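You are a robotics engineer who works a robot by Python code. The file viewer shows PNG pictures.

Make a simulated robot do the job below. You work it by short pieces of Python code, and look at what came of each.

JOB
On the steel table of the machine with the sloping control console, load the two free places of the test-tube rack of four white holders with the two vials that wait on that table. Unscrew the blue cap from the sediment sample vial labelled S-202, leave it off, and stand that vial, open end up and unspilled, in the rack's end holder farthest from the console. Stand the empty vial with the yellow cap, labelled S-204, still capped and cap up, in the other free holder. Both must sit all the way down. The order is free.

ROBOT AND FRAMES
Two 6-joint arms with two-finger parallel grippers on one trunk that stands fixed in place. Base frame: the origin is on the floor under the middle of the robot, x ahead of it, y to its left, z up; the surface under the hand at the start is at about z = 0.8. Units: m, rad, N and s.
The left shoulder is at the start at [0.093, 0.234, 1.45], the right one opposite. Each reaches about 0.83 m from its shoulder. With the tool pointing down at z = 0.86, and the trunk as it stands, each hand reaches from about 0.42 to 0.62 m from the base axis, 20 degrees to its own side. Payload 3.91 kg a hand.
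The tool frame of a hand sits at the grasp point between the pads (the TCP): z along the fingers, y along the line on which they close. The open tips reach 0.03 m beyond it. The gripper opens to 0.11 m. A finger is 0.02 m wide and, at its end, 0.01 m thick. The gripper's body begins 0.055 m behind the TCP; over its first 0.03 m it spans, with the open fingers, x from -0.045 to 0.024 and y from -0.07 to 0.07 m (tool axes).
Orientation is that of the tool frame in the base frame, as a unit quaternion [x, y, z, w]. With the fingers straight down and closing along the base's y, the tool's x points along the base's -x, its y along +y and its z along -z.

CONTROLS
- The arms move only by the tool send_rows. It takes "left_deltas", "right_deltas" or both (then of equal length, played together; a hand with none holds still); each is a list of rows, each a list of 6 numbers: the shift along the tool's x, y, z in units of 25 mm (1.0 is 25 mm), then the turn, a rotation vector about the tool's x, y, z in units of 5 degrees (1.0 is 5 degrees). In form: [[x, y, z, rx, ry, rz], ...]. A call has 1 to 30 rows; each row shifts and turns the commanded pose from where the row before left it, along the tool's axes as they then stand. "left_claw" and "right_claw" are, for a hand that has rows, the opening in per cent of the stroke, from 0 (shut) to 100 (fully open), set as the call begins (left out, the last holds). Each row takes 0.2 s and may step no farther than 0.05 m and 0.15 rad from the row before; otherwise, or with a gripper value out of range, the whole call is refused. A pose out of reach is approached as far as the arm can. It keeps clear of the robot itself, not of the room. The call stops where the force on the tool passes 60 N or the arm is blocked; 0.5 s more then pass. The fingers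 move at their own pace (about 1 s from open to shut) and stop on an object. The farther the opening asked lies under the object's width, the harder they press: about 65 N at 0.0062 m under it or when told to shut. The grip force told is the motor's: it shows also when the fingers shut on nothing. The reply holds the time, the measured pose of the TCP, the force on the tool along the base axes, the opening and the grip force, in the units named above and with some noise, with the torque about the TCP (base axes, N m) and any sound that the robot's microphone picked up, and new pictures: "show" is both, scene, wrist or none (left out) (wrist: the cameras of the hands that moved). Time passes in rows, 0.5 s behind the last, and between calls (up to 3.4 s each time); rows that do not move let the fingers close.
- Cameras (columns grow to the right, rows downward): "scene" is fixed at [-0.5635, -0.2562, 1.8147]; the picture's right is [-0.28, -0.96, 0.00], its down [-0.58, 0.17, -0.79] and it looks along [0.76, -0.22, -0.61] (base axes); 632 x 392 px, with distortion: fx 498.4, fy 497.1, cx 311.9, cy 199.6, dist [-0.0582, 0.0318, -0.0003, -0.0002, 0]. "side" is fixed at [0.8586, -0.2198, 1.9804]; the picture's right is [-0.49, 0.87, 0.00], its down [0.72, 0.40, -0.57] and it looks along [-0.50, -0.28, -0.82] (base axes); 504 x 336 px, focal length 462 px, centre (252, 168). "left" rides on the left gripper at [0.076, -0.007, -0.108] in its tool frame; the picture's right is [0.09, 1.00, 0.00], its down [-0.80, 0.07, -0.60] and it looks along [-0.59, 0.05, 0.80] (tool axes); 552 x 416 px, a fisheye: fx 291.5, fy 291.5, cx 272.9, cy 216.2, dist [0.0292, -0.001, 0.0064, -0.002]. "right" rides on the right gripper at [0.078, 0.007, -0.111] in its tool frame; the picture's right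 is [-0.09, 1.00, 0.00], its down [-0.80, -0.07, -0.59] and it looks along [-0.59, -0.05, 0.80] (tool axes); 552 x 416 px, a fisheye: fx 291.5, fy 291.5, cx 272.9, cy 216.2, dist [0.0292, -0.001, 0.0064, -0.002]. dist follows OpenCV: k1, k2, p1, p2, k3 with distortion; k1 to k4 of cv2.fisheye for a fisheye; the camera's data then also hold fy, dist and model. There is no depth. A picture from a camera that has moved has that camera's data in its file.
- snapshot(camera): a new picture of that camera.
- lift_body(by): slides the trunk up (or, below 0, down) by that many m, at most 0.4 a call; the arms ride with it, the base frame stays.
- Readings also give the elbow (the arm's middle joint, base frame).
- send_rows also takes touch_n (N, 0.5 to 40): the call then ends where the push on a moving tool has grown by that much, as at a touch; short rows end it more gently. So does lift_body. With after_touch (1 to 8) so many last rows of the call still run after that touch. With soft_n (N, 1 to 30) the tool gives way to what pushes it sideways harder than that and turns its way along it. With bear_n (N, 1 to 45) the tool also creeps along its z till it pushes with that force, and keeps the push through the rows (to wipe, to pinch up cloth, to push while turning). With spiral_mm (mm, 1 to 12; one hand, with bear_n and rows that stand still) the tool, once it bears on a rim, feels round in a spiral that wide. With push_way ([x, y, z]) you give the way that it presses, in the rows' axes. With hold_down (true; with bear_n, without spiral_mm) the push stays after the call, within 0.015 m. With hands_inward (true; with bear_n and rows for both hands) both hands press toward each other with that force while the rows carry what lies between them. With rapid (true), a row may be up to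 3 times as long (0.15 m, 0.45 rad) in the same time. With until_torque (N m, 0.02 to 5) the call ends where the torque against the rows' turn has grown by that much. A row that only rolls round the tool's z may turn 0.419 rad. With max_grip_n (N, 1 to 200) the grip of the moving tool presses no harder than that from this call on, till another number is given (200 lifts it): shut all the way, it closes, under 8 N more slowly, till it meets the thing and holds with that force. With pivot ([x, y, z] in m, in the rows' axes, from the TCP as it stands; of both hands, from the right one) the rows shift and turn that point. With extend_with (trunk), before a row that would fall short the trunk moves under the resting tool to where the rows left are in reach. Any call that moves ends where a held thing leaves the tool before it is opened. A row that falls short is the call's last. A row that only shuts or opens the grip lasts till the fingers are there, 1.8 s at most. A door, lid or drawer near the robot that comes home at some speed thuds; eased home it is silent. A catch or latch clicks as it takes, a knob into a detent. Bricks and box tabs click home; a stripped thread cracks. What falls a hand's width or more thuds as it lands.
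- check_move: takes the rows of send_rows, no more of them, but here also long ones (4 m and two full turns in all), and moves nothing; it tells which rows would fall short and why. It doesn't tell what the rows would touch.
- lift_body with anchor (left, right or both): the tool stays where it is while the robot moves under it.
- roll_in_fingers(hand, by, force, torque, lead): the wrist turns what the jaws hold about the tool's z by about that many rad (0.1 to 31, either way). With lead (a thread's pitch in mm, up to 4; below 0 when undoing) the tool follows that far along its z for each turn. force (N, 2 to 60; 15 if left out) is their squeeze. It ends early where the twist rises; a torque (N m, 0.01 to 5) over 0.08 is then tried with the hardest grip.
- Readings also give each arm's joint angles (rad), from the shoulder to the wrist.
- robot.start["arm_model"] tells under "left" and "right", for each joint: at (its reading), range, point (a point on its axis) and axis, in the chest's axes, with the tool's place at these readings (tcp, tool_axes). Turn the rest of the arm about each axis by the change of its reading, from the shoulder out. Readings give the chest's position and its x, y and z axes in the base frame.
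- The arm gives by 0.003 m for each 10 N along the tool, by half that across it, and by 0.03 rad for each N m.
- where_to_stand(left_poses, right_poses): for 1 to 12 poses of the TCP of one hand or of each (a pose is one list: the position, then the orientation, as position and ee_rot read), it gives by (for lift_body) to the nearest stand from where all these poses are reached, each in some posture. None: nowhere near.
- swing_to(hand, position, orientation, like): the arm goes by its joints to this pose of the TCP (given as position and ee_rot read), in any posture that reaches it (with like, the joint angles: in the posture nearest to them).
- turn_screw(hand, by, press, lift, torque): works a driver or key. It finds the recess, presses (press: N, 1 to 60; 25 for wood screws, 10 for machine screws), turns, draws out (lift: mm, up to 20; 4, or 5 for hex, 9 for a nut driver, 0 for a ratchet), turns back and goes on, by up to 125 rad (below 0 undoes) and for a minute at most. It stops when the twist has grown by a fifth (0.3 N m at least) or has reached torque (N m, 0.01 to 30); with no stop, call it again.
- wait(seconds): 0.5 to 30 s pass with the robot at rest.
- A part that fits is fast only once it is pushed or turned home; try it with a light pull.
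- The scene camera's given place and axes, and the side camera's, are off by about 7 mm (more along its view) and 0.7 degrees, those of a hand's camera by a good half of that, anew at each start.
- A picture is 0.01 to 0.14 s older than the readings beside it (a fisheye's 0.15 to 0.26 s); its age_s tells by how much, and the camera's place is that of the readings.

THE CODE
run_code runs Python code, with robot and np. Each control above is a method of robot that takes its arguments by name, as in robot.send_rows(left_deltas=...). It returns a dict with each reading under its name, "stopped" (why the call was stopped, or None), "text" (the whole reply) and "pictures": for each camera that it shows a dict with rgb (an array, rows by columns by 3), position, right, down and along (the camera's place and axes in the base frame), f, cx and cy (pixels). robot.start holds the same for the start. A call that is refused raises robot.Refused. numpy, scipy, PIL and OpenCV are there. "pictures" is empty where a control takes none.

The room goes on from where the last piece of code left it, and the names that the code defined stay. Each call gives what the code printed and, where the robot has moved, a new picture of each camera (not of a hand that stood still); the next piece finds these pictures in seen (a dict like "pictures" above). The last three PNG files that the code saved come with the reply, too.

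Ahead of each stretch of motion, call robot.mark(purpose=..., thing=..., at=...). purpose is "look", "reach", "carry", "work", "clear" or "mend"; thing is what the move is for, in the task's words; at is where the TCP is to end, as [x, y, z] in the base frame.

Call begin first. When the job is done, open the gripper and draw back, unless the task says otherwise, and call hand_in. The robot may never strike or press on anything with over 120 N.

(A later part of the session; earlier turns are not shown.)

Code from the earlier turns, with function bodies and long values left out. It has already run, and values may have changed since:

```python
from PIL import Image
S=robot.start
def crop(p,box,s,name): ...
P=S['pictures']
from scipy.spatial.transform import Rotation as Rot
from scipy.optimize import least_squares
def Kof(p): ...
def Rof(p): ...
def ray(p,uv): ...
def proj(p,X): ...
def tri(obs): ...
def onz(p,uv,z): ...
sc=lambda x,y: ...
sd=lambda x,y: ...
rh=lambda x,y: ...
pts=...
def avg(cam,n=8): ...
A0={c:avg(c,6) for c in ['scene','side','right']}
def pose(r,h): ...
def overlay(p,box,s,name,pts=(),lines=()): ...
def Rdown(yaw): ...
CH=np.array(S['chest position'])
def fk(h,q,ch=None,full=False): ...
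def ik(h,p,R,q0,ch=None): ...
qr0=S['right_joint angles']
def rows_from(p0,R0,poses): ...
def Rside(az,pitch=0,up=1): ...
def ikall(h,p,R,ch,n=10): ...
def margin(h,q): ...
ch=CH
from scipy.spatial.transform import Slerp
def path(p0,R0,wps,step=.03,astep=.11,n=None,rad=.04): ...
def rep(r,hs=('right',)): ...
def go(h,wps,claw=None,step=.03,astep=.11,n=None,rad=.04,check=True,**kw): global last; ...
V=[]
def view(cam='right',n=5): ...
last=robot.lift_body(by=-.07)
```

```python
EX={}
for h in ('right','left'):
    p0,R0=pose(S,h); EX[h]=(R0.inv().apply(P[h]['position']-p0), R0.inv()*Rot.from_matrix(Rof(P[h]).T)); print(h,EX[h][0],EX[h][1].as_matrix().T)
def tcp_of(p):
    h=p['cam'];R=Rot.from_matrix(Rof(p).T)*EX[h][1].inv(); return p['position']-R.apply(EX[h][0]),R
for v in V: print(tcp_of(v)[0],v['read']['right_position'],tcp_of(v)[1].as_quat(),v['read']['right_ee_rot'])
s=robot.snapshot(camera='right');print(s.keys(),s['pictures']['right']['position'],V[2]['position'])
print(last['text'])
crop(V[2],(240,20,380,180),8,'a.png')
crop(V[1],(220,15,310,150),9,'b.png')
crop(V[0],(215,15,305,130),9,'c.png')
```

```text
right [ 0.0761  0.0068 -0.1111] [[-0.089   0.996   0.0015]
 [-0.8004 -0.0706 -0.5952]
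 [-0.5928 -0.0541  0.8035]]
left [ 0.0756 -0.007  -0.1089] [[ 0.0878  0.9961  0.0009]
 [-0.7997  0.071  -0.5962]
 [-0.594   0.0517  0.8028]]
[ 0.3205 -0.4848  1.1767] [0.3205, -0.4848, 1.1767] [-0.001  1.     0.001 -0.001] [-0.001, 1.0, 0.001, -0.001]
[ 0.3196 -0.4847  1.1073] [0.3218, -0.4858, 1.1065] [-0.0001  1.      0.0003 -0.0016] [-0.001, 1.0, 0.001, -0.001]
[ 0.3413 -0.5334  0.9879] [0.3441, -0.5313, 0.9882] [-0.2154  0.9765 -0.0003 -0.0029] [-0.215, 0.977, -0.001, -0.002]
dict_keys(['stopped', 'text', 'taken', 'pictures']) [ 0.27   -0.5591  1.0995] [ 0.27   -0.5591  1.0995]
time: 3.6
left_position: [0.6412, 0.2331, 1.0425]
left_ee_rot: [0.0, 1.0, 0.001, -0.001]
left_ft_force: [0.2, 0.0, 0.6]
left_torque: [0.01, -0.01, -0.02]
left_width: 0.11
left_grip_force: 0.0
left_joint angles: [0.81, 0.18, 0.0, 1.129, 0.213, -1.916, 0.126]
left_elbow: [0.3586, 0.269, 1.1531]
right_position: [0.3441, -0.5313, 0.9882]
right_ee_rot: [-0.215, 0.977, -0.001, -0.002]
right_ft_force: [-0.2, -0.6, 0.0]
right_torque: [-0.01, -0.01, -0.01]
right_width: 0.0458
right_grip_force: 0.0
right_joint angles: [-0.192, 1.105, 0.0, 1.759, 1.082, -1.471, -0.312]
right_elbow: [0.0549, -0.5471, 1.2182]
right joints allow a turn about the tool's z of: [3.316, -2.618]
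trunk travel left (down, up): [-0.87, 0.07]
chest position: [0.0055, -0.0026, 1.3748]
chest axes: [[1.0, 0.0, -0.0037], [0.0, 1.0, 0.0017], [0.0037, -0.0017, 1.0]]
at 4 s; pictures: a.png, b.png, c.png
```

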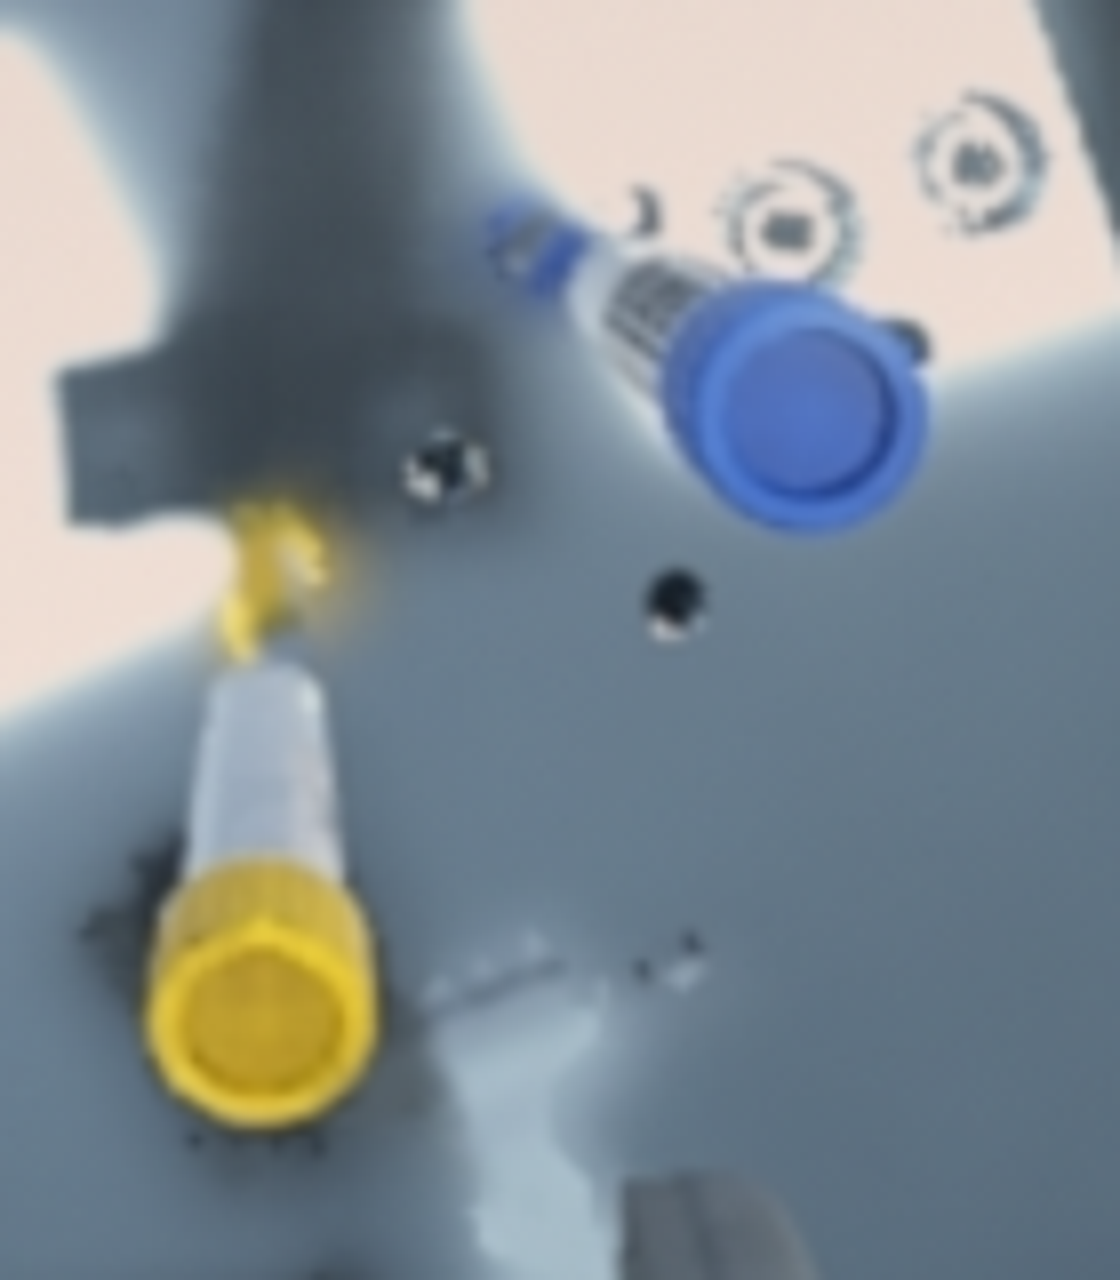

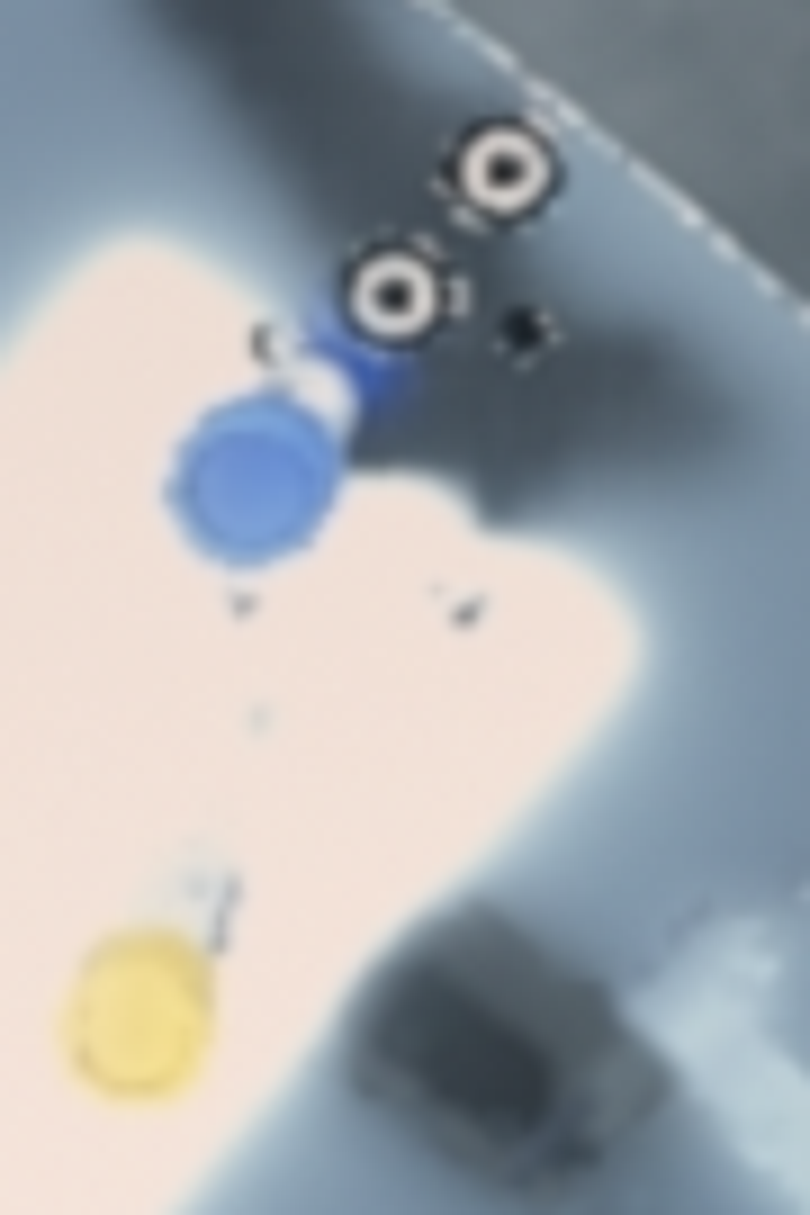

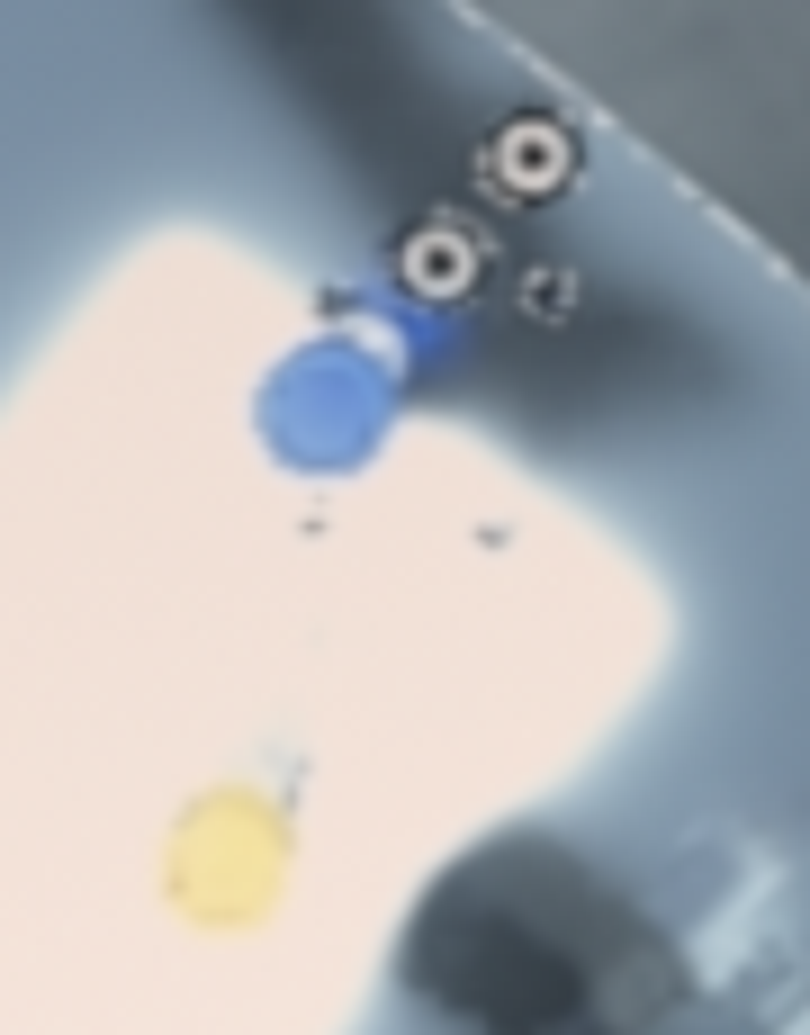

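```python
EX['right']=(np.array([.078,.007,-.111]),EX['right'][1]);EX['left']=(np.array([.076,-.007,-.108]),EX['left'][1])
def c2(box,s): return lambda x,y:(box[0]+x/s-.5,box[1]+y/s-.5)
f2=c2((240,20),8);f1=c2((220,15),9);f0=c2((215,15),9);g2=c2((80,0),3.5);g=c2((0,0),3.5)
OBS={'yellow':[(0,f0(225,872)),(1,f1(137,1031)),(2,f2(262,1021))],
'blue':[(0,f0(319,413)),(1,f1(246,489)),(2,f2(814,415))],
'bolt1':[(0,f0(534,156)),(1,f1(504,170)),(2,f2(975,163))],
'bolt2':[(0,f0(439,262)),(1,f1(395,296)),(2,f2(787,231))],
'sh1':[(0,f0(315,518)),(1,f1(243,598)),(2,f2(446,467))],
'sh2':[(0,f0(490,531)),(1,f1(459,605)),(2,f2(674,603))],
'b3':[(0,g(1095,553)),(1,g(1118,613)),(2,g2(809,860))],
'b4':[(0,g(680,881)),(1,g(657,963)),(2,g2(105,975))],
'b5':[(1,g(650,727)),(2,g2(208,710))]}
for k,o in OBS.items(): print(k,*tri([(V[i],uv) for i,uv in o]))
def corr(p,x):
    pt,Rt=tcp_of(p);h=p['cam'];q=dict(p)
    q['position']=pt+Rt.apply(EX[h][0]+x[:3]);M=(Rt*Rot.from_rotvec(x[3:6])*EX[h][1]).as_matrix().T
    q['right'],q['down'],q['along']=M;q['tcp']=(pt,Rt);return q
def toolcam(h,x=np.zeros(6)):
    q=dict(P[h]);q['position']=EX[h][0]+x[:3];q['right'],q['down'],q['along']=(Rot.from_rotvec(x[3:6])*EX[h][1]).as_matrix().T;return q
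for v in V: print(tcp_of(v)[0],v['read']['right_position'],fk('right',v['read']['right_joint angles'],np.array(v['read']['chest position']))[0])
AL=avg('left',5)
def pair(p,b1,b2,s,name):
    ims=[np.array(Image.fromarray(p['rgb']).crop(b).resize(((b[2]-b[0])*s,(b[3]-b[1])*s),Image.BICUBIC)) for b in (b1,b2)]
    Image.fromarray(np.hstack(ims)).save(name)
pair(V[1],(110,150,200,300),(360,150,450,300),8,'a.png')
pair(AL,(110,140,200,290),(340,140,430,290),8,'b.png')
crop(V[2],(180,150,370,300),8,'c.png')
```

```text
yellow [ 0.3495 -0.532   0.9005] [[0.6, -0.3], [-0.4, -0.5], [-0.9, 1.2]]
blue [ 0.281  -0.5095  0.909 ] [[0.4, -0.6], [-1.1, -1.1], [-0.7, 3.1]]
bolt1 [ 0.2487 -0.4768  0.8053] [[0.2, -0.6], [-1.0, -0.9], [-0.2, 2.5]]
bolt2 [ 0.2662 -0.4946  0.8045] [[0.3, -0.5], [-1.0, -1.0], [-0.3, 2.4]]
sh1 [ 0.3106 -0.5219  0.8016] [[-0.1, -0.4], [-0.4, -1.5], [-0.6, 2.8]]
sh2 [ 0.3152 -0.4896  0.8062] [[0.7, -0.7], [-1.1, -0.8], [-0.7, 2.2]]
b3 [ 0.4598 -0.4329  0.841 ] [[-1.7, 1.9], [-2.7, 5.5], [9.0, -6.9]]
b4 [ 0.6749 -0.698   0.816 ] [[-0.6, 0.2], [0.1, -0.2], [0.8, 0.1]]
b5 [ 0.516  -0.6597  0.8   ] [[0.4, -0.5], [-0.7, 0.4]]
[ 0.3224 -0.485   1.1768] [0.3205, -0.4848, 1.1767] [ 0.3172 -0.4842  1.1791]
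[ 0.3215 -0.4849  1.1074] [0.3218, -0.4858, 1.1065] [ 0.3194 -0.4832  1.1103]
[ 0.3431 -0.5328  0.9881] [0.3441, -0.5313, 0.9882] [ 0.3405 -0.5311  0.9903]
at 4 s; pictures: a.png, b.png, c.png
```

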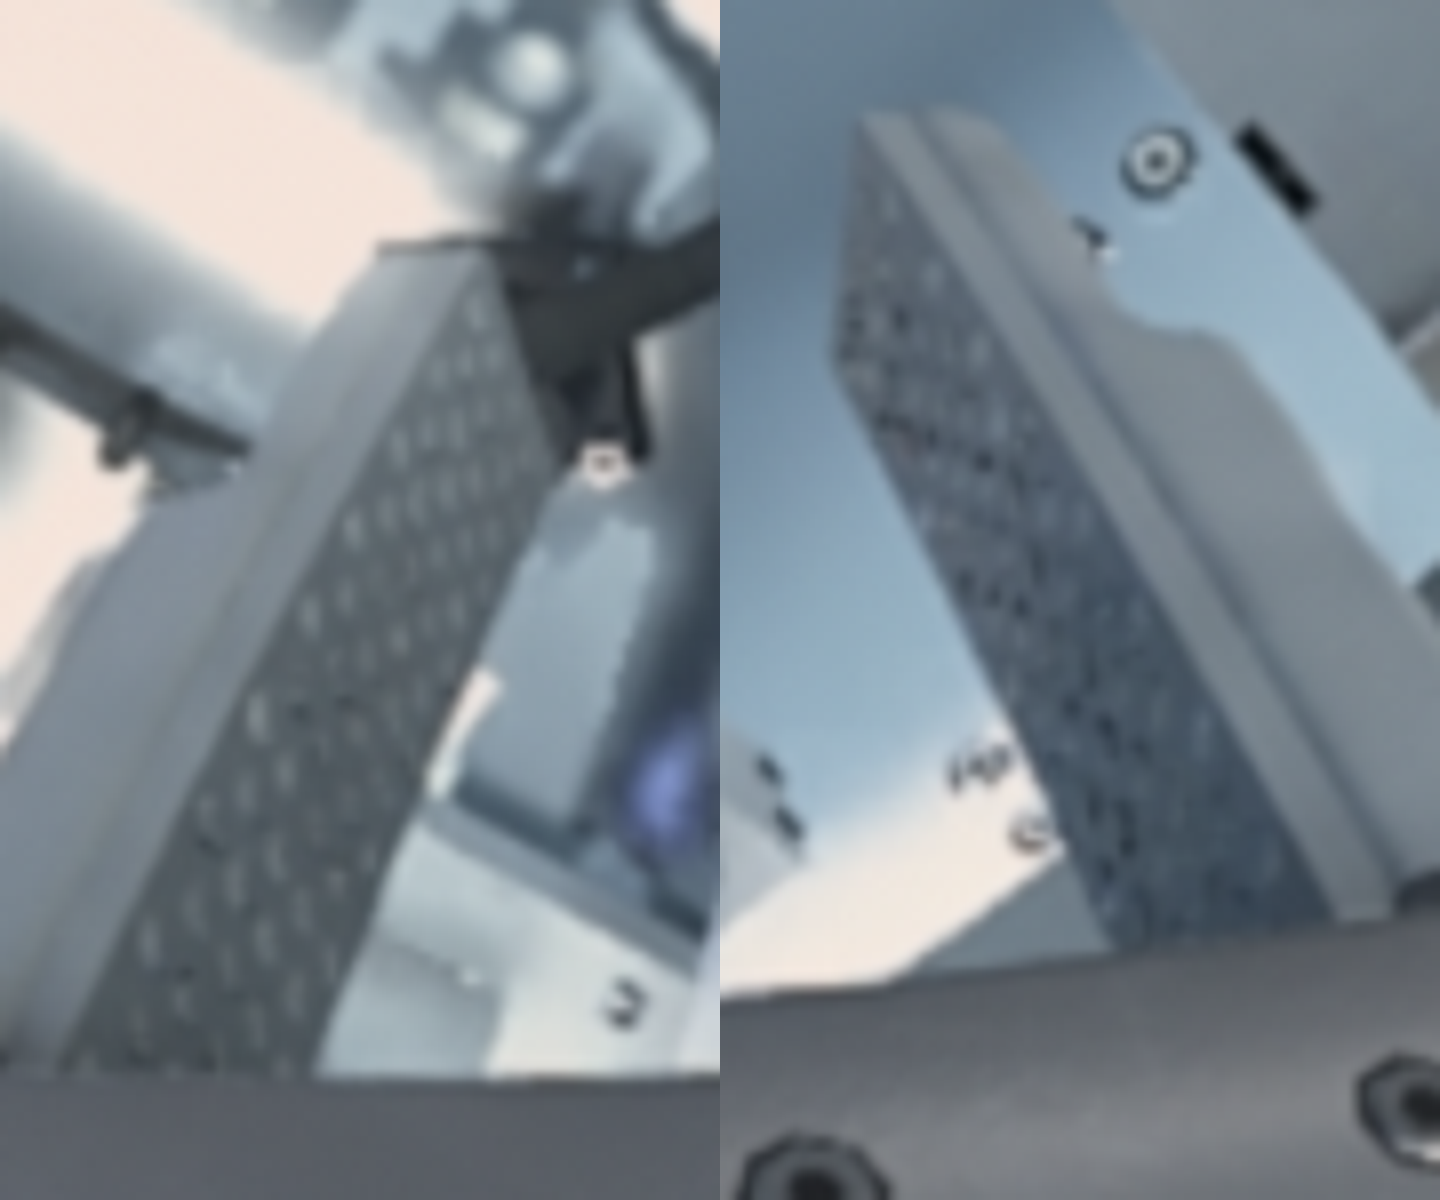

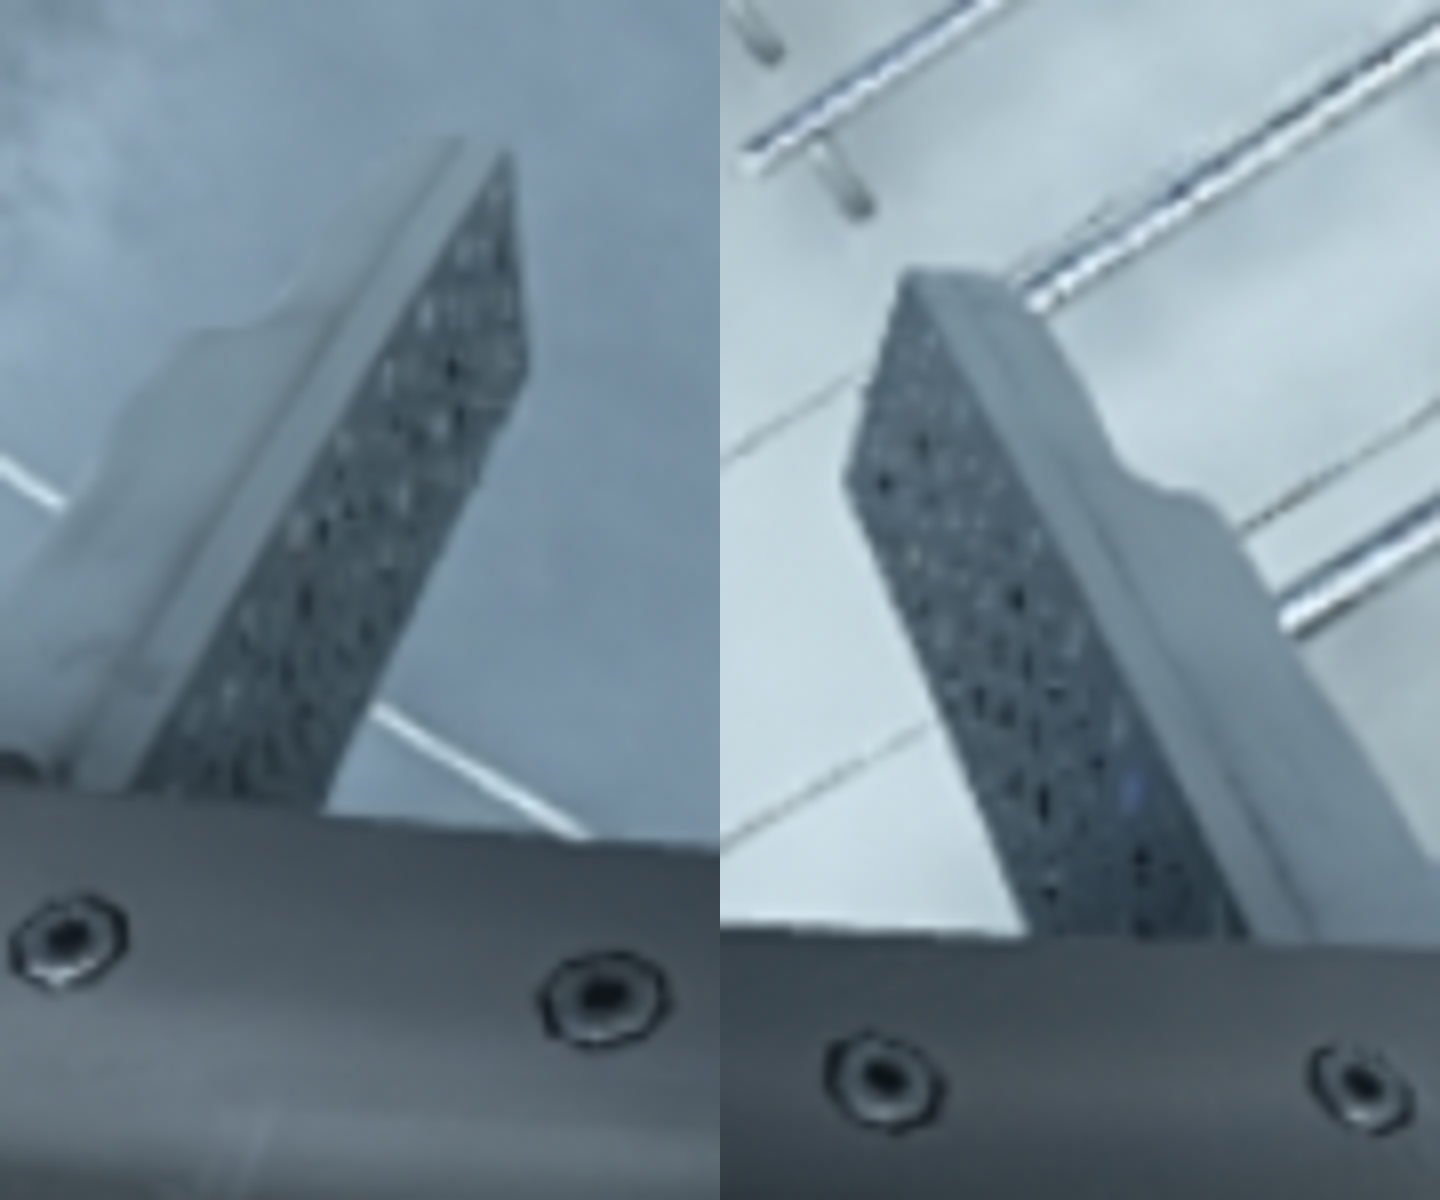

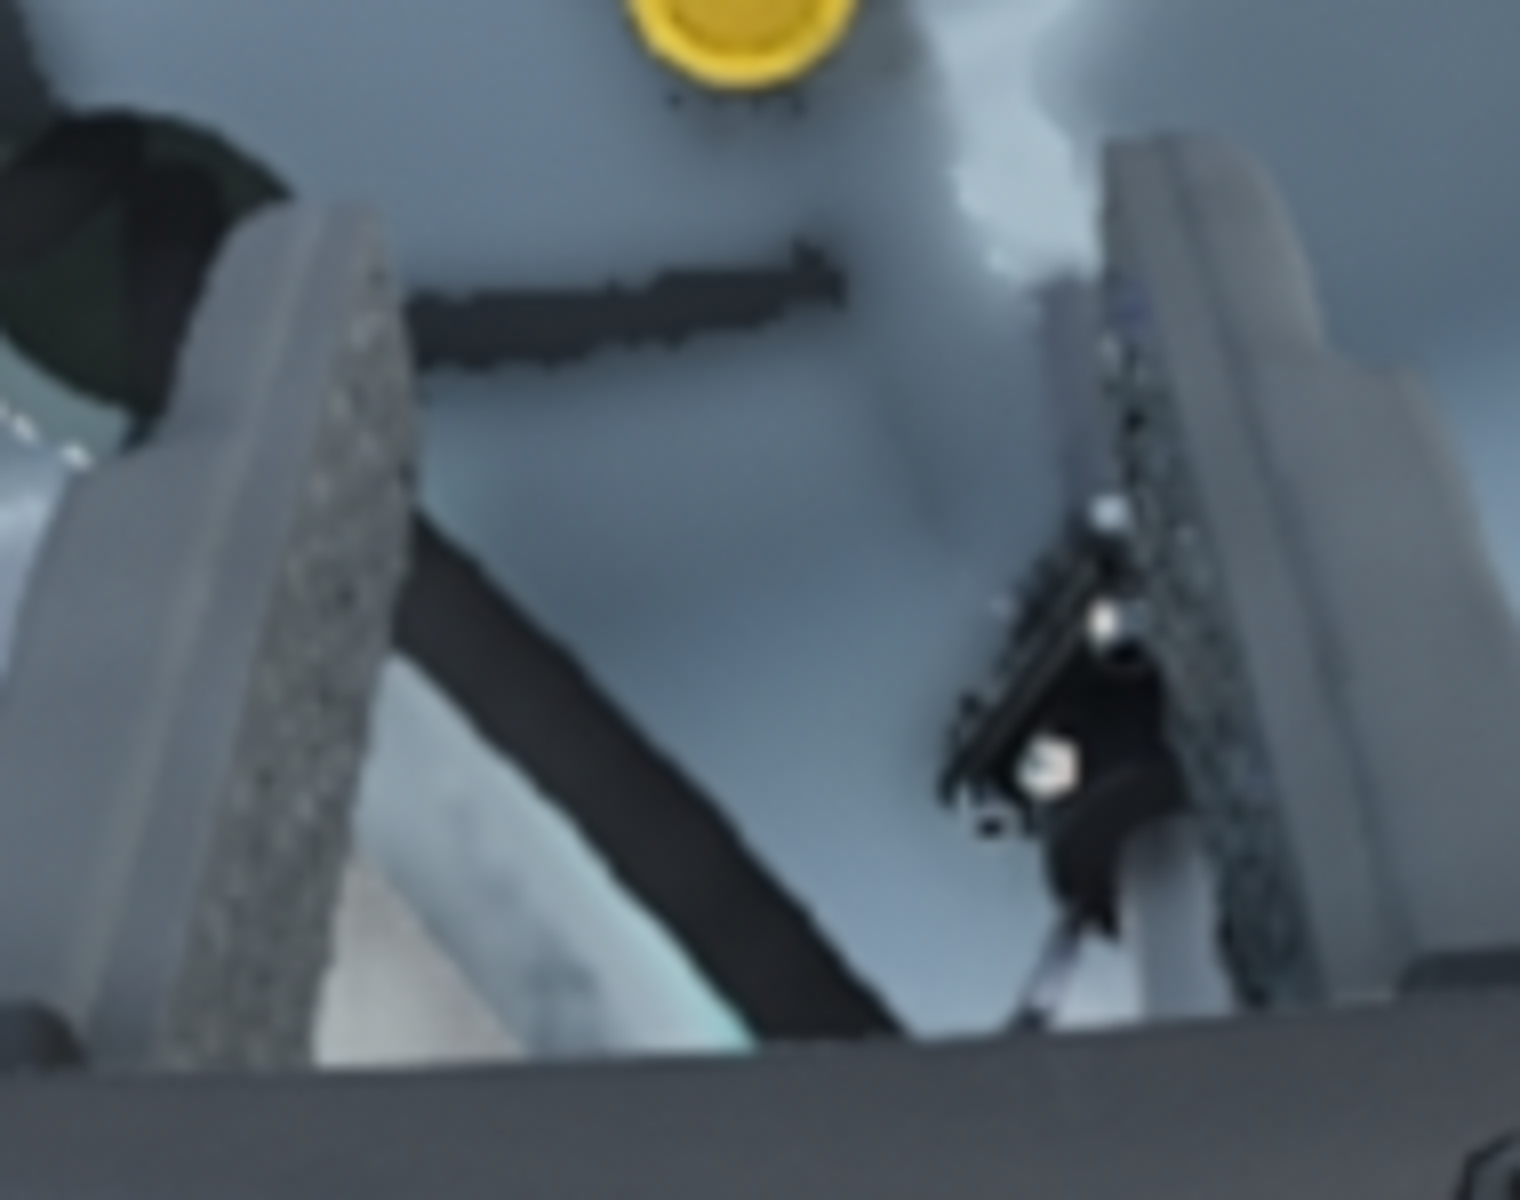

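```python
del OBS['b3']
a1=c2((110,150),8);a2=lambda x,y:c2((360,150),8)(x-720,y);b1=c2((110,140),8);b2=lambda x,y:c2((340,140),8)(x-720,y);cc=c2((180,150),8)
# (hand, sign x, y, uv)
FING=[('right',1,-.055,a1(489,252)),('right',-1,-.055,a1(563,462)),('right',1,.055,a2(860,113)),('right',-1,.055,a2(830,362)),
('right',1,-.023,cc(378,203)),('right',1,.023,cc(1101,140)),
('left',1,-.055,b1(511,137)),('left',-1,-.055,b1(531,372)),('left',1,.055,b2(905,266)),('left',-1,.055,b2(843,484))]
EDGE=[('right',1,-.055,a1(58,1068)),('right',-1,-.055,a1(314,1074)),('right',1,.055,a2(1338,918)),('right',-1,.055,a2(1113,950)),
('right',1,-.023,cc(160,1068)),('right',-1,-.023,cc(311,1062)),('right',1,.023,cc(1326,1008)),
('left',1,-.055,b1(130,790)),('left',-1,-.055,b1(325,812)),('left',1,.055,b2(1252,938)),('left',-1,.055,b2(1030,932))]
for k in ('blue','yellow','bolt1','bolt2'): OBS[k]+= [('scene',pts[k][0][1]),('side',pts[k][1][1])]
for k in ('red1','red2','h3','post','hole'): OBS[k]=[('scene',pts[k][0][1]),('side',pts[k][1][1]),(0,pts[k][2][1])]
OBS['h4']=[('scene',pts['h4'][0][1]),('side',pts['h4'][1][1])]
OBS['hole'].append((1,g(510,104)));OBS['b4']+=[('scene',sc(518,236)[1]),('side',sd(38,905)[1])]
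OBS['sh1'].append(('side',sd(668,518)[1]));OBS['sh2'].append(('scene',sc(363,706)[1]))
OBS['b6']=[(1,a2(1157,161)),(2,g2(1176,891)),(0,c2((60,130),3.4)(1152,74)),('side',(943/3-.5,950/3-.5))]
def shift(p,x):
    q=dict(p);q['position']=p['position']+x[:3];q['right'],q['down'],q['along']=Rot.from_rotvec(x[3:6]).apply(Rof(p));return q
def corrv(p,x,n):
    pt,Rt=tcp_of(p);pt=pt+n[:3];Rt=Rot.from_rotvec(n[3:])*Rt;h=p['cam'];q=dict(p)
    q['position']=pt+Rt.apply(EX[h][0]+x[:3]);q['right'],q['down'],q['along']=(Rt*Rot.from_rotvec(x[3:6])*EX[h][1]).as_matrix().T;q['tcp']=(pt,Rt);return q
def BA(verbose=True):
    global C,X,XC,FG
    names=list(OBS);nv=len(V)
    X0=np.array([tri([((P[i] if isinstance(i,str) else V[i]),uv) for i,uv in OBS[k]])[0] for k in names])
    def un(x):
        XC={'right':x[:6],'left':x[6:12]};C={'scene':shift(P['scene'],x[12:18]),'side':shift(P['side'],x[18:24])}
        for i in range(nv): C[i]=corrv(V[i],XC[V[i]['cam']],x[28+6*i:34+6*i])
        return XC,C,dict(zip(names,X0+x[28+6*nv:].reshape(-1,3))),x[24:28]+[.03,.01,.01,0]
    def f(x):
        XC,C,X,fg=un(x)
        r=[x[:12]/np.tile([.003]*3+[.006]*3,2),x[12:24]/np.tile([.007]*3+[.01]*3,2),x[24:28]/[.002,.002,.003,.0005],x[28:28+6*nv]/np.tile([.0008]*3+[.0015]*3,nv)]
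        for i in C:
            o=[(k,uv) for k in names for j,uv in OBS[k] if j==i]
            if o: r.append(((proj(C[i],[X[k] for k,_ in o])-np.array([uv for _,uv in o]))/.45).ravel())
        for i in range(1,nv): r.append((C[i]['tcp'][0]-V[i]['read'][V[i]['cam']+'_position'])/.001)
        T={h:toolcam(h,XC[h]) for h in XC}
        for h,s,y,uv in FING: r.append((proj(T[h],[s*fg[1],y+np.sign(y)*fg[3],fg[0]])-uv)/.6)
        for h,s,y,uv in EDGE:
            o,d=ray(T[h],uv);p=o+d*(y+np.sign(y)*fg[3]-o[1])/d[1];r.append([(p[0]-s*fg[2])/.001])
        r.append([(X['sh1'][2]-X['sh2'][2])/.0005,(X['sh1'][2]-X['hole'][2])/.001,(X['bolt1'][2]-X['bolt2'][2])/.0005,(X['bolt1'][2]-X['b6'][2])/.0005,(X['blue'][2]-X['yellow'][2])/.002,(X['h3'][2]-X['h4'][2])/.0003])
        return np.concatenate(r)
    s=least_squares(f,np.zeros(28+6*nv+3*len(names)),x_scale=.001,max_nfev=15)
    XC,C,X,FG=un(s.x);sd_=np.sqrt(np.diag(np.linalg.inv(s.jac.T@s.jac)))
    print('cost',2*s.cost,len(s.fun)-len(s.x),'max',np.abs(s.fun).max());print(XC,sd_[:6],FG,sd_[24:28])
    if verbose:
        for j,k in enumerate(names): print(k,X[k],sd_[28+6*nv+3*j:31+6*nv+3*j])
    for i in range(nv): print(i,C[i]['tcp'][0],C[i]['tcp'][1].apply([0,0,1]))
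BA()
def circ(c,r,R=None,n=32):
    a=np.linspace(0,2*np.pi,n+1);L=np.stack([r*np.cos(a),r*np.sin(a),0*a],1)
    return np.array(c)+(L if R is None else R.apply(L))
zt=X['sh1'][2]
L=[]
for k in ('yellow','blue'): L+=[circ(X[k],.0105),circ(X[k]-[0,0,.016],.0105),circ([*X[k][:2],zt],.0075)]
overlay(C[2],(240,20,380,180),8,'a.png',lines=L)
```

```text
cost 96.40530161345976 112 max 3.1444241215894304
{'right': array([0.0003, 0.0002, 0.0075, 0.0015, 0.0038, 0.0013]), 'left': array([ 0.0064,  0.0013, -0.0094, -0.0059, -0.0004, -0.0065])} [0.0006 0.0004 0.0015 0.002  0.0027 0.0025] [0.0304 0.0095 0.0096 0.0003] [0.0015 0.0001 0.0003 0.0002]
yellow [ 0.346  -0.5322  0.8995] [0.0009 0.0006 0.0023]
blue [ 0.2796 -0.5096  0.9011] [0.0007 0.0006 0.0022]
bolt1 [ 0.247  -0.4775  0.7991] [0.001  0.0008 0.0024]
bolt2 [ 0.2645 -0.4954  0.7991] [0.0009 0.0007 0.0025]
sh1 [ 0.308  -0.5226  0.7986] [0.0009 0.0007 0.0026]
sh2 [ 0.3133 -0.4901  0.7986] [0.001  0.0008 0.0026]
b4 [ 0.6628 -0.6945  0.8164] [0.0021 0.0014 0.0028]
b5 [ 0.5003 -0.6528  0.811 ] [0.0044 0.0023 0.006 ]
red1 [ 0.3288 -0.8268  0.9865] [0.0013 0.0018 0.0025]
red2 [ 0.3733 -0.7826  0.9869] [0.0013 0.0017 0.0024]
h3 [ 0.4164 -0.7396  0.969 ] [0.0014 0.0014 0.0023]
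post [ 0.4844 -0.4111  0.9772] [0.0014 0.001  0.0022]
hole [ 0.2111 -0.653   0.7987] [0.0011 0.0011 0.0027]
h4 [ 0.4606 -0.6949  0.969 ] [0.0016 0.0015 0.0024]
b6 [ 0.4656 -0.2618  0.799 ] [0.0015 0.0015 0.0024]
0 [ 0.3221 -0.4848  1.1773] [-0.0022  0.002  -1.    ]
1 [ 0.3209 -0.4858  1.107 ] [-0.0047 -0.0003 -1.    ]
2 [ 0.3445 -0.5319  0.988 ] [-0.0042 -0.001  -1.    ]
at 4 s; pictures: a.png
```

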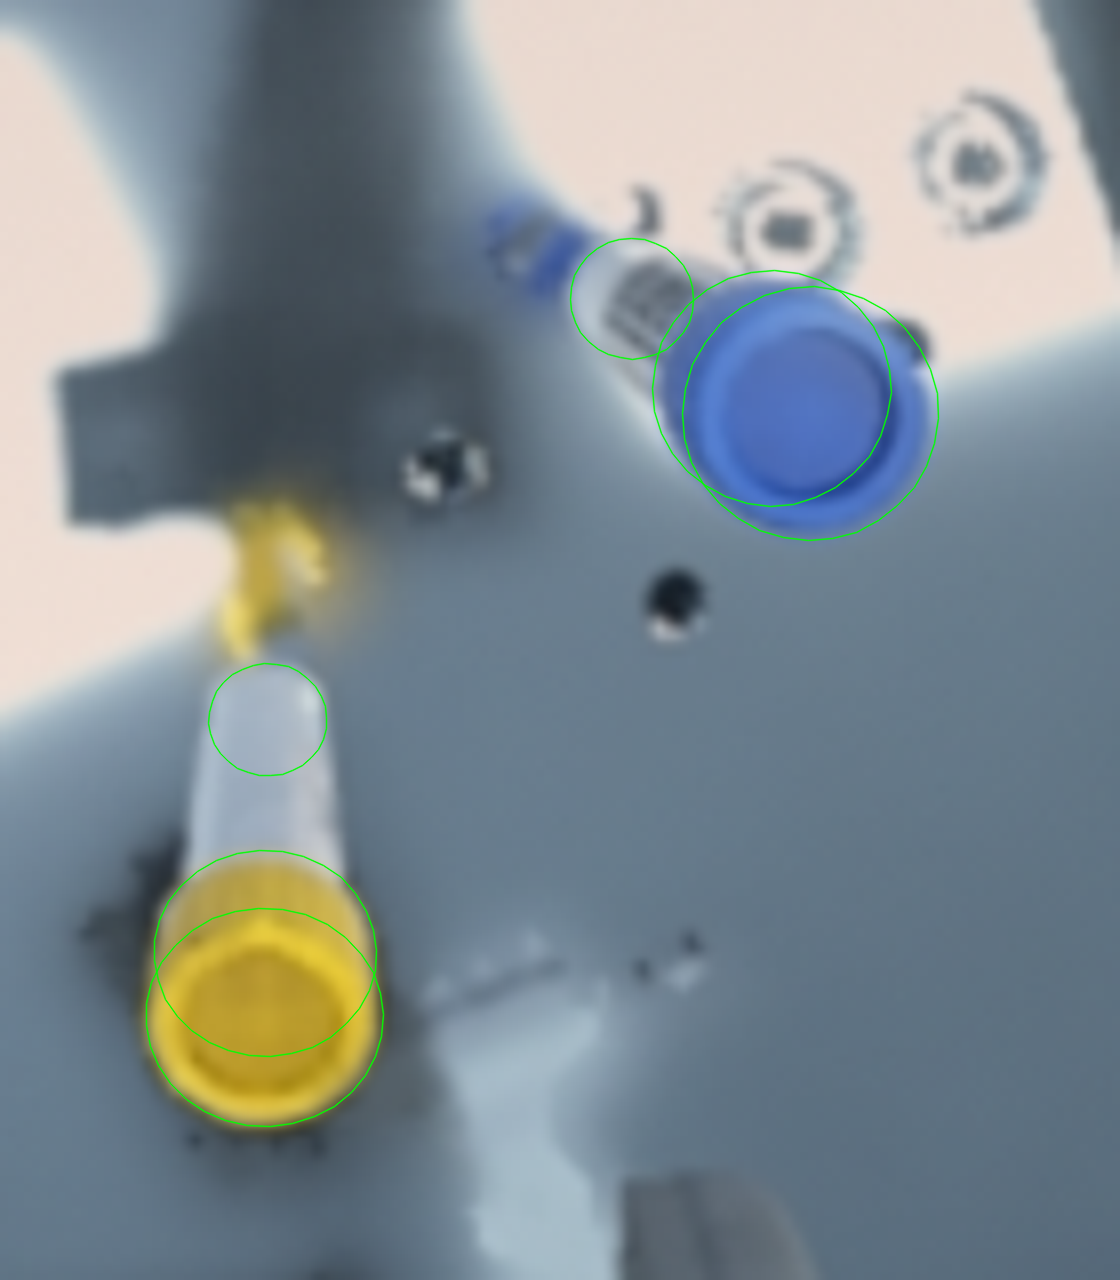

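```python
def go(h,wps,claw=None,step=.03,astep=.11,n=None,rad=.04,check=True,frm=None,**kw):
    global last
    p0,R0=frm if frm is not None else pose(last,h); rows=rows_from(p0,R0,path(p0,R0,wps,step,astep,n,rad))
    if check:
        t=robot.check_move(**{h+'_deltas':rows})['text']
        if 'every row' not in t: raise RuntimeError('NOT MOVED '+t)
    a={h+'_deltas':rows}
    if claw is not None: a[h+'_claw']=claw
    last=robot.send_rows(**a,**kw); rep(last,(h,)); return last
def cv_(p): return corrv(p,XC[p['cam']],np.zeros(6))
robot.mark(purpose='reach',thing='empty vial with the yellow cap, S-204',at=[.346,-.532,.915])
go('right',[([.3462,-.5323,.915],Rdown(25))],step=.018,frm=C[2]['tcp'])
v=view();c=cv_(v);print(c['tcp'][0])
L=[]
for k in ('yellow','blue'): L+=[circ(X[k],.01),circ(X[k]-[0,0,.016],.01),circ([*X[k][:2],zt],.0075)]
pt,Rt=c['tcp']
overlay(c,(200,50,420,310),5,'a.png',lines=L,pts=[pt+Rt.apply([0,0,z]) for z in (.014,.03)])
```

```text
t 5.9 stopped None
right [0.3471, -0.5322, 0.9155] z-axis [ 0.0024 -0.0015 -1.    ] F [-0.7, 0.1, 0.0] T [0.01, 0.01, 0.01] w 0.0458 g 0.1 q [-0.147, 0.901, 0.0, 1.593, 0.897, -1.435, -0.452]
[ 0.3464 -0.5326  0.9167]
at 6 s; pictures: scene, right, side, a.png
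```

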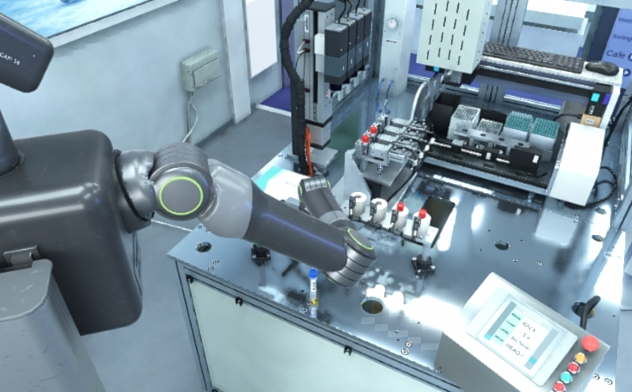

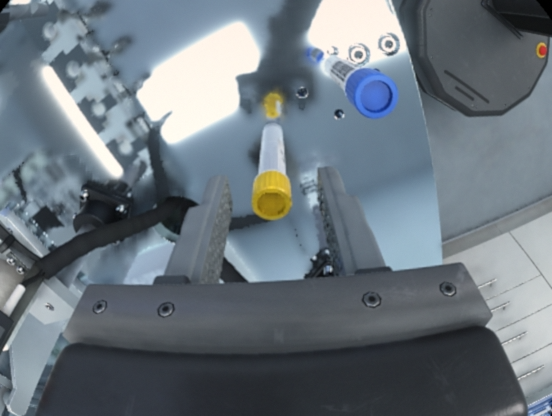

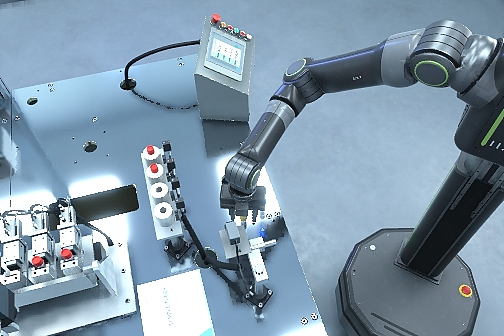

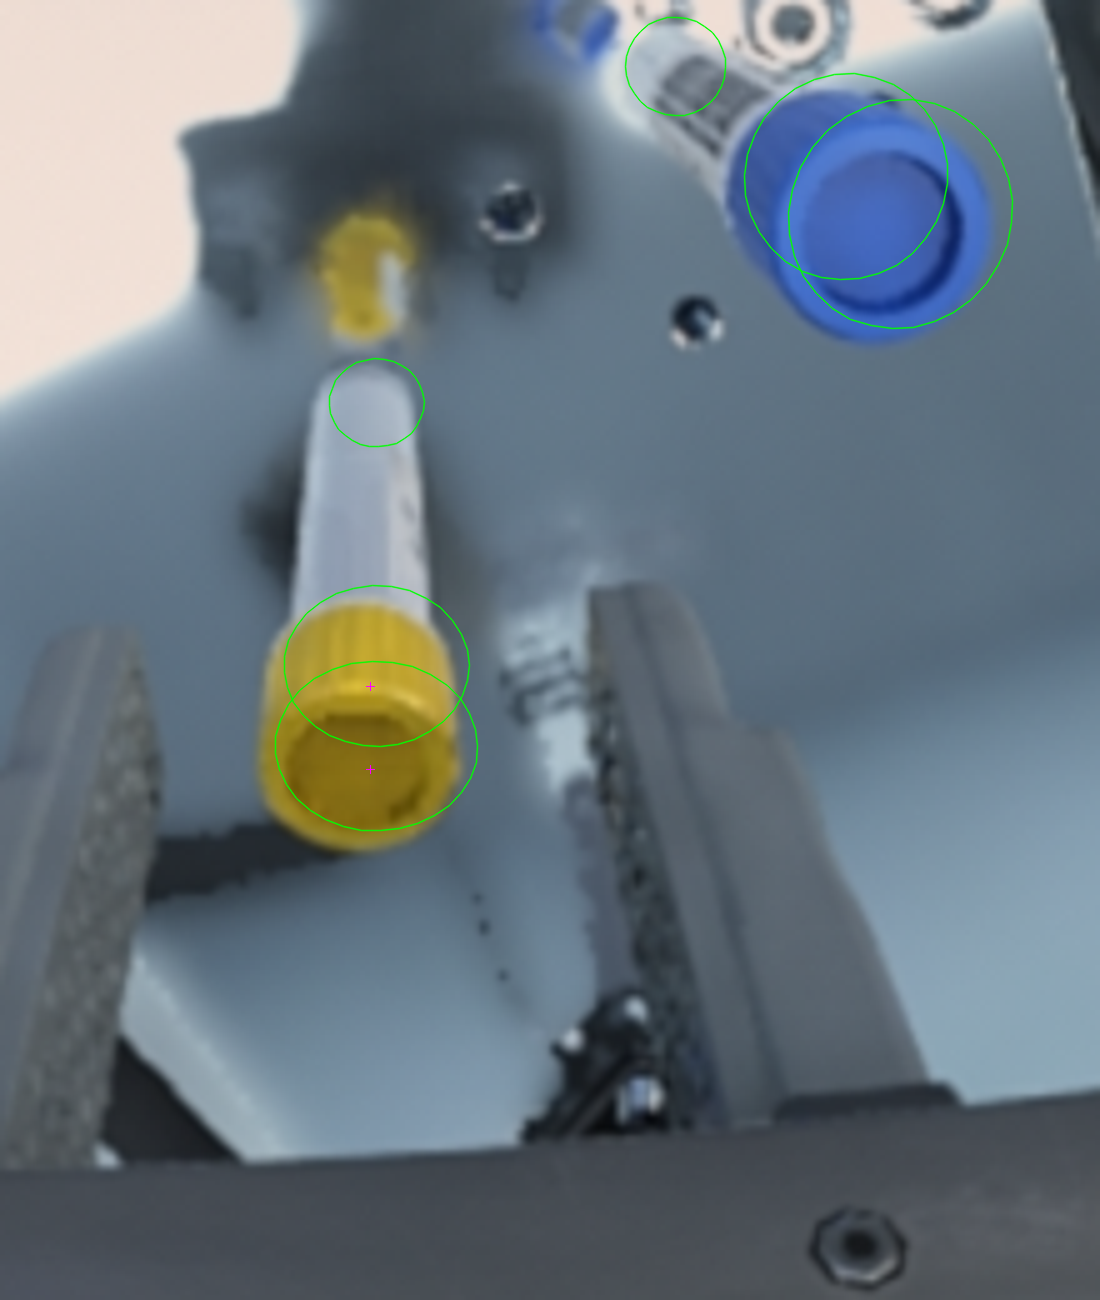

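```python
f3=c2((200,50),5)
for k,uv in {'yellow':(360,768),'blue':(879,229),'sh1':(511,212),'sh2':(696,321),'bolt2':(795,22)}.items(): OBS[k].append((3,f3(*uv)))
BA()
def grip(h,claw,n=1,**kw):
    global last
    last=robot.send_rows(**{h+'_deltas':[[0]*6]*n,h+'_claw':claw},**kw);rep(last,(h,));return last
grip('right',0,max_grip_n=35)
v=view();c=cv_(v);pt,Rt=c['tcp']
def vial_lines(pt,Rt,top=.014,off=(0,0)):
    return [circ(pt+Rt.apply([off[0],off[1],z]),r,Rt) for z,r in ((top,.01),(top+.016,.01),(top+.102,.0075))]
overlay(c,(200,90,360,250),7,'a.png',lines=vial_lines(pt,Rt))
```

```text
cost 111.0275241807019 125 max 3.2048630029528358
{'right': array([0.0006, 0.0003, 0.0076, 0.0027, 0.0013, 0.0016]), 'left': array([ 0.0064,  0.0013, -0.0096, -0.0059, -0.0005, -0.0065])} [0.0006 0.0004 0.0015 0.0019 0.0024 0.0025] [0.0302 0.0095 0.0096 0.0003] [0.0015 0.0001 0.0003 0.0002]
yellow [ 0.3468 -0.5325  0.9004] [0.0008 0.0005 0.0019]
blue [ 0.2806 -0.5102  0.9006] [0.0006 0.0005 0.0019]
bolt1 [ 0.2482 -0.4781  0.7997] [0.0008 0.0007 0.0022]
bolt2 [ 0.2656 -0.4959  0.7997] [0.0008 0.0006 0.0022]
sh1 [ 0.309  -0.5232  0.7995] [0.0008 0.0006 0.0023]
sh2 [ 0.3142 -0.4904  0.7995] [0.0008 0.0007 0.0023]
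b4 [ 0.6636 -0.6948  0.8179] [0.0019 0.0013 0.0025]
b5 [ 0.5012 -0.6531  0.8121] [0.0043 0.0022 0.0059]
red1 [ 0.3294 -0.8269  0.9872] [0.0013 0.0017 0.0023]
red2 [ 0.3739 -0.7828  0.9876] [0.0013 0.0015 0.0023]
h3 [ 0.4171 -0.7398  0.9698] [0.0013 0.0013 0.0022]
post [ 0.4852 -0.4114  0.9777] [0.0013 0.0009 0.0021]
hole [ 0.2123 -0.6532  0.7995] [0.0009 0.001  0.0024]
h4 [ 0.4613 -0.6952  0.9698] [0.0015 0.0014 0.0022]
b6 [ 0.4666 -0.2624  0.7996] [0.0013 0.0014 0.0022]
0 [ 0.3223 -0.4849  1.1773] [-0.0022  0.0021 -1.    ]
1 [ 0.3213 -0.4859  1.1071] [-0.0045 -0.0003 -1.    ]
2 [ 0.3451 -0.5323  0.9881] [-0.0041 -0.0011 -1.    ]
3 [ 0.3456 -0.5319  0.916 ] [ 0.0024 -0.002  -1.    ]
t 8.0 stopped None
right [0.3473, -0.532, 0.9154] z-axis [ 0.0054  0.0032 -1.    ] F [0.0, 0.5, 0.5] T [0.01, 0.0, 0.01] w 0.0191 g 31.1 q [-0.147, 0.901, 0.0, 1.592, 0.902, -1.435, -0.456]
at 8 s; pictures: scene, right, side, a.png
```

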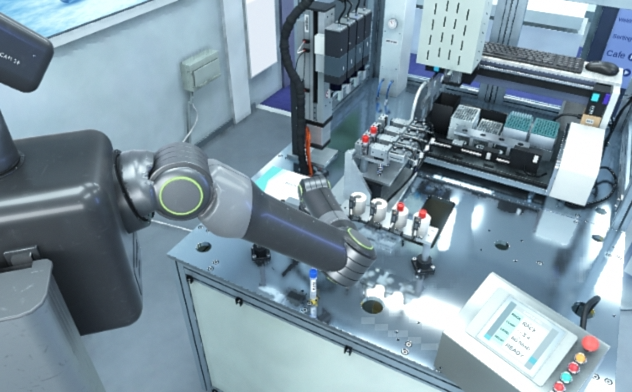

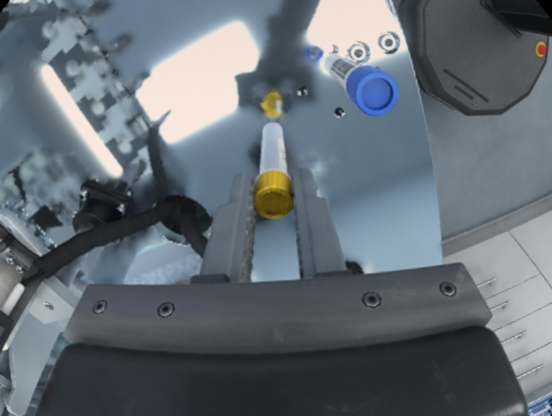

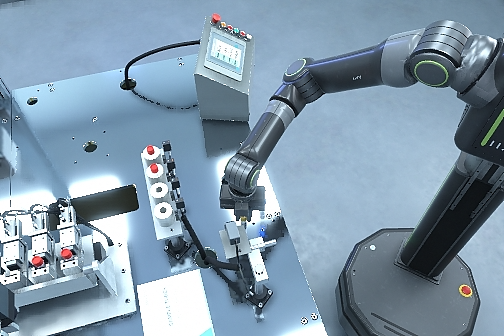

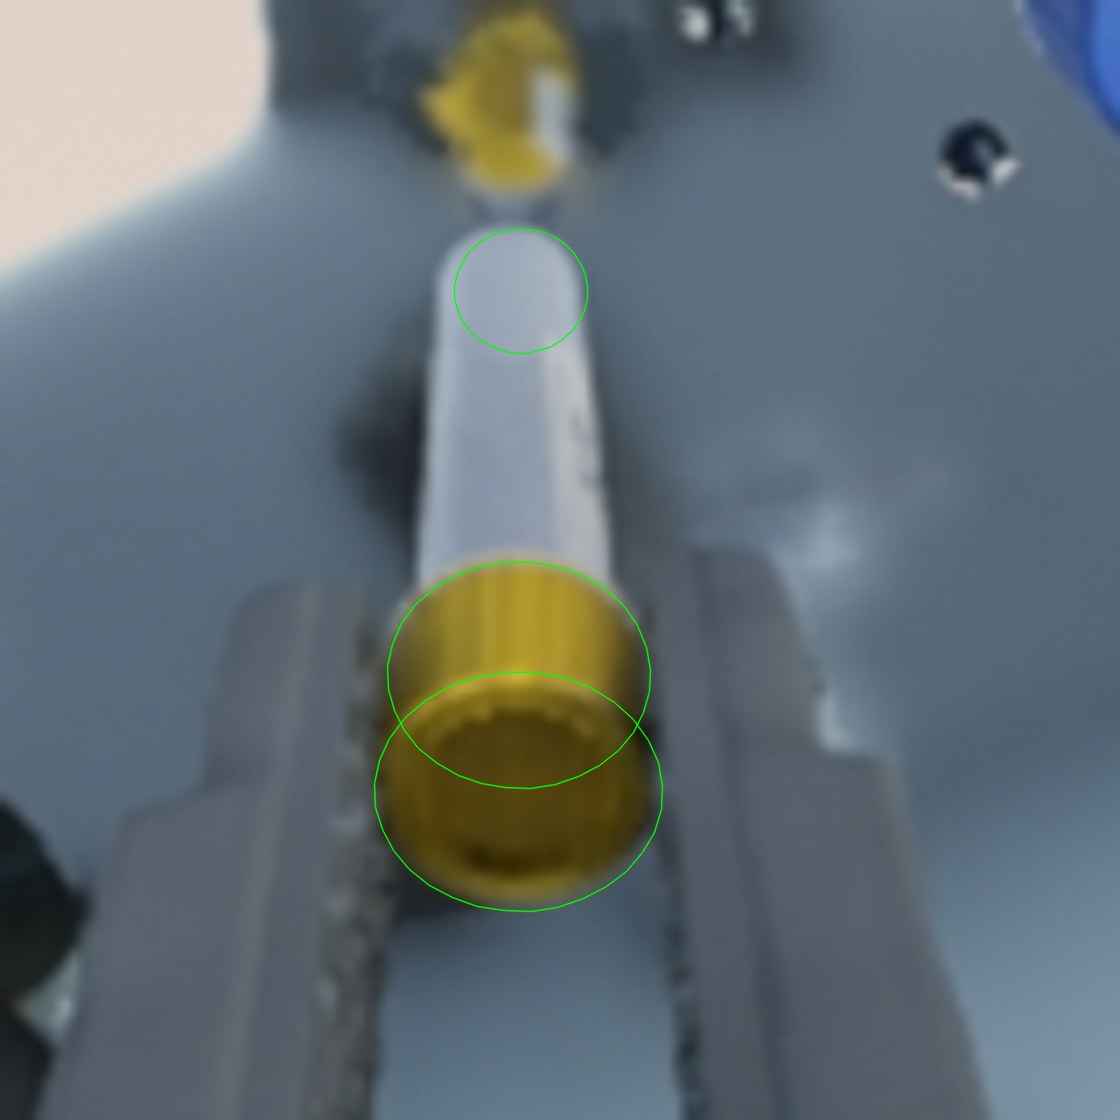

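```python
robot.mark(purpose='carry',thing='empty vial with the yellow cap, S-204',at=[.417,-.740,1.128])
go('right',[([.343,-.540,.99],Rdown(25)),([.362,-.60,1.135],Rdown(10)),([.4171,-.7398,1.130],Rdown(-10))],step=.032,frm=C[3]['tcp'])
v=view();c=cv_(v);pt,Rt=c['tcp'];print(pt)
overlay(c,(190,40,370,240),6,'a.png',lines=vial_lines(pt,Rt)+[circ(X[k],r) for k in ('h3','h4') for r in (.008,.0225)])
crop(c,(190,40,370,200),8,'b.png')
```

```text
t 11.7 stopped None
right [0.418, -0.7407, 1.1286] z-axis [ 0.  0. -1.] F [0.8, 0.3, -0.2] T [0.01, -0.01, -0.01] w 0.0191 g 31.6 q [0.429, 1.264, 0.0, 0.836, 1.091, -1.691, -0.419]
[ 0.4175 -0.7397  1.1296]
at 12 s; pictures: scene, right, side, a.png, b.png
```

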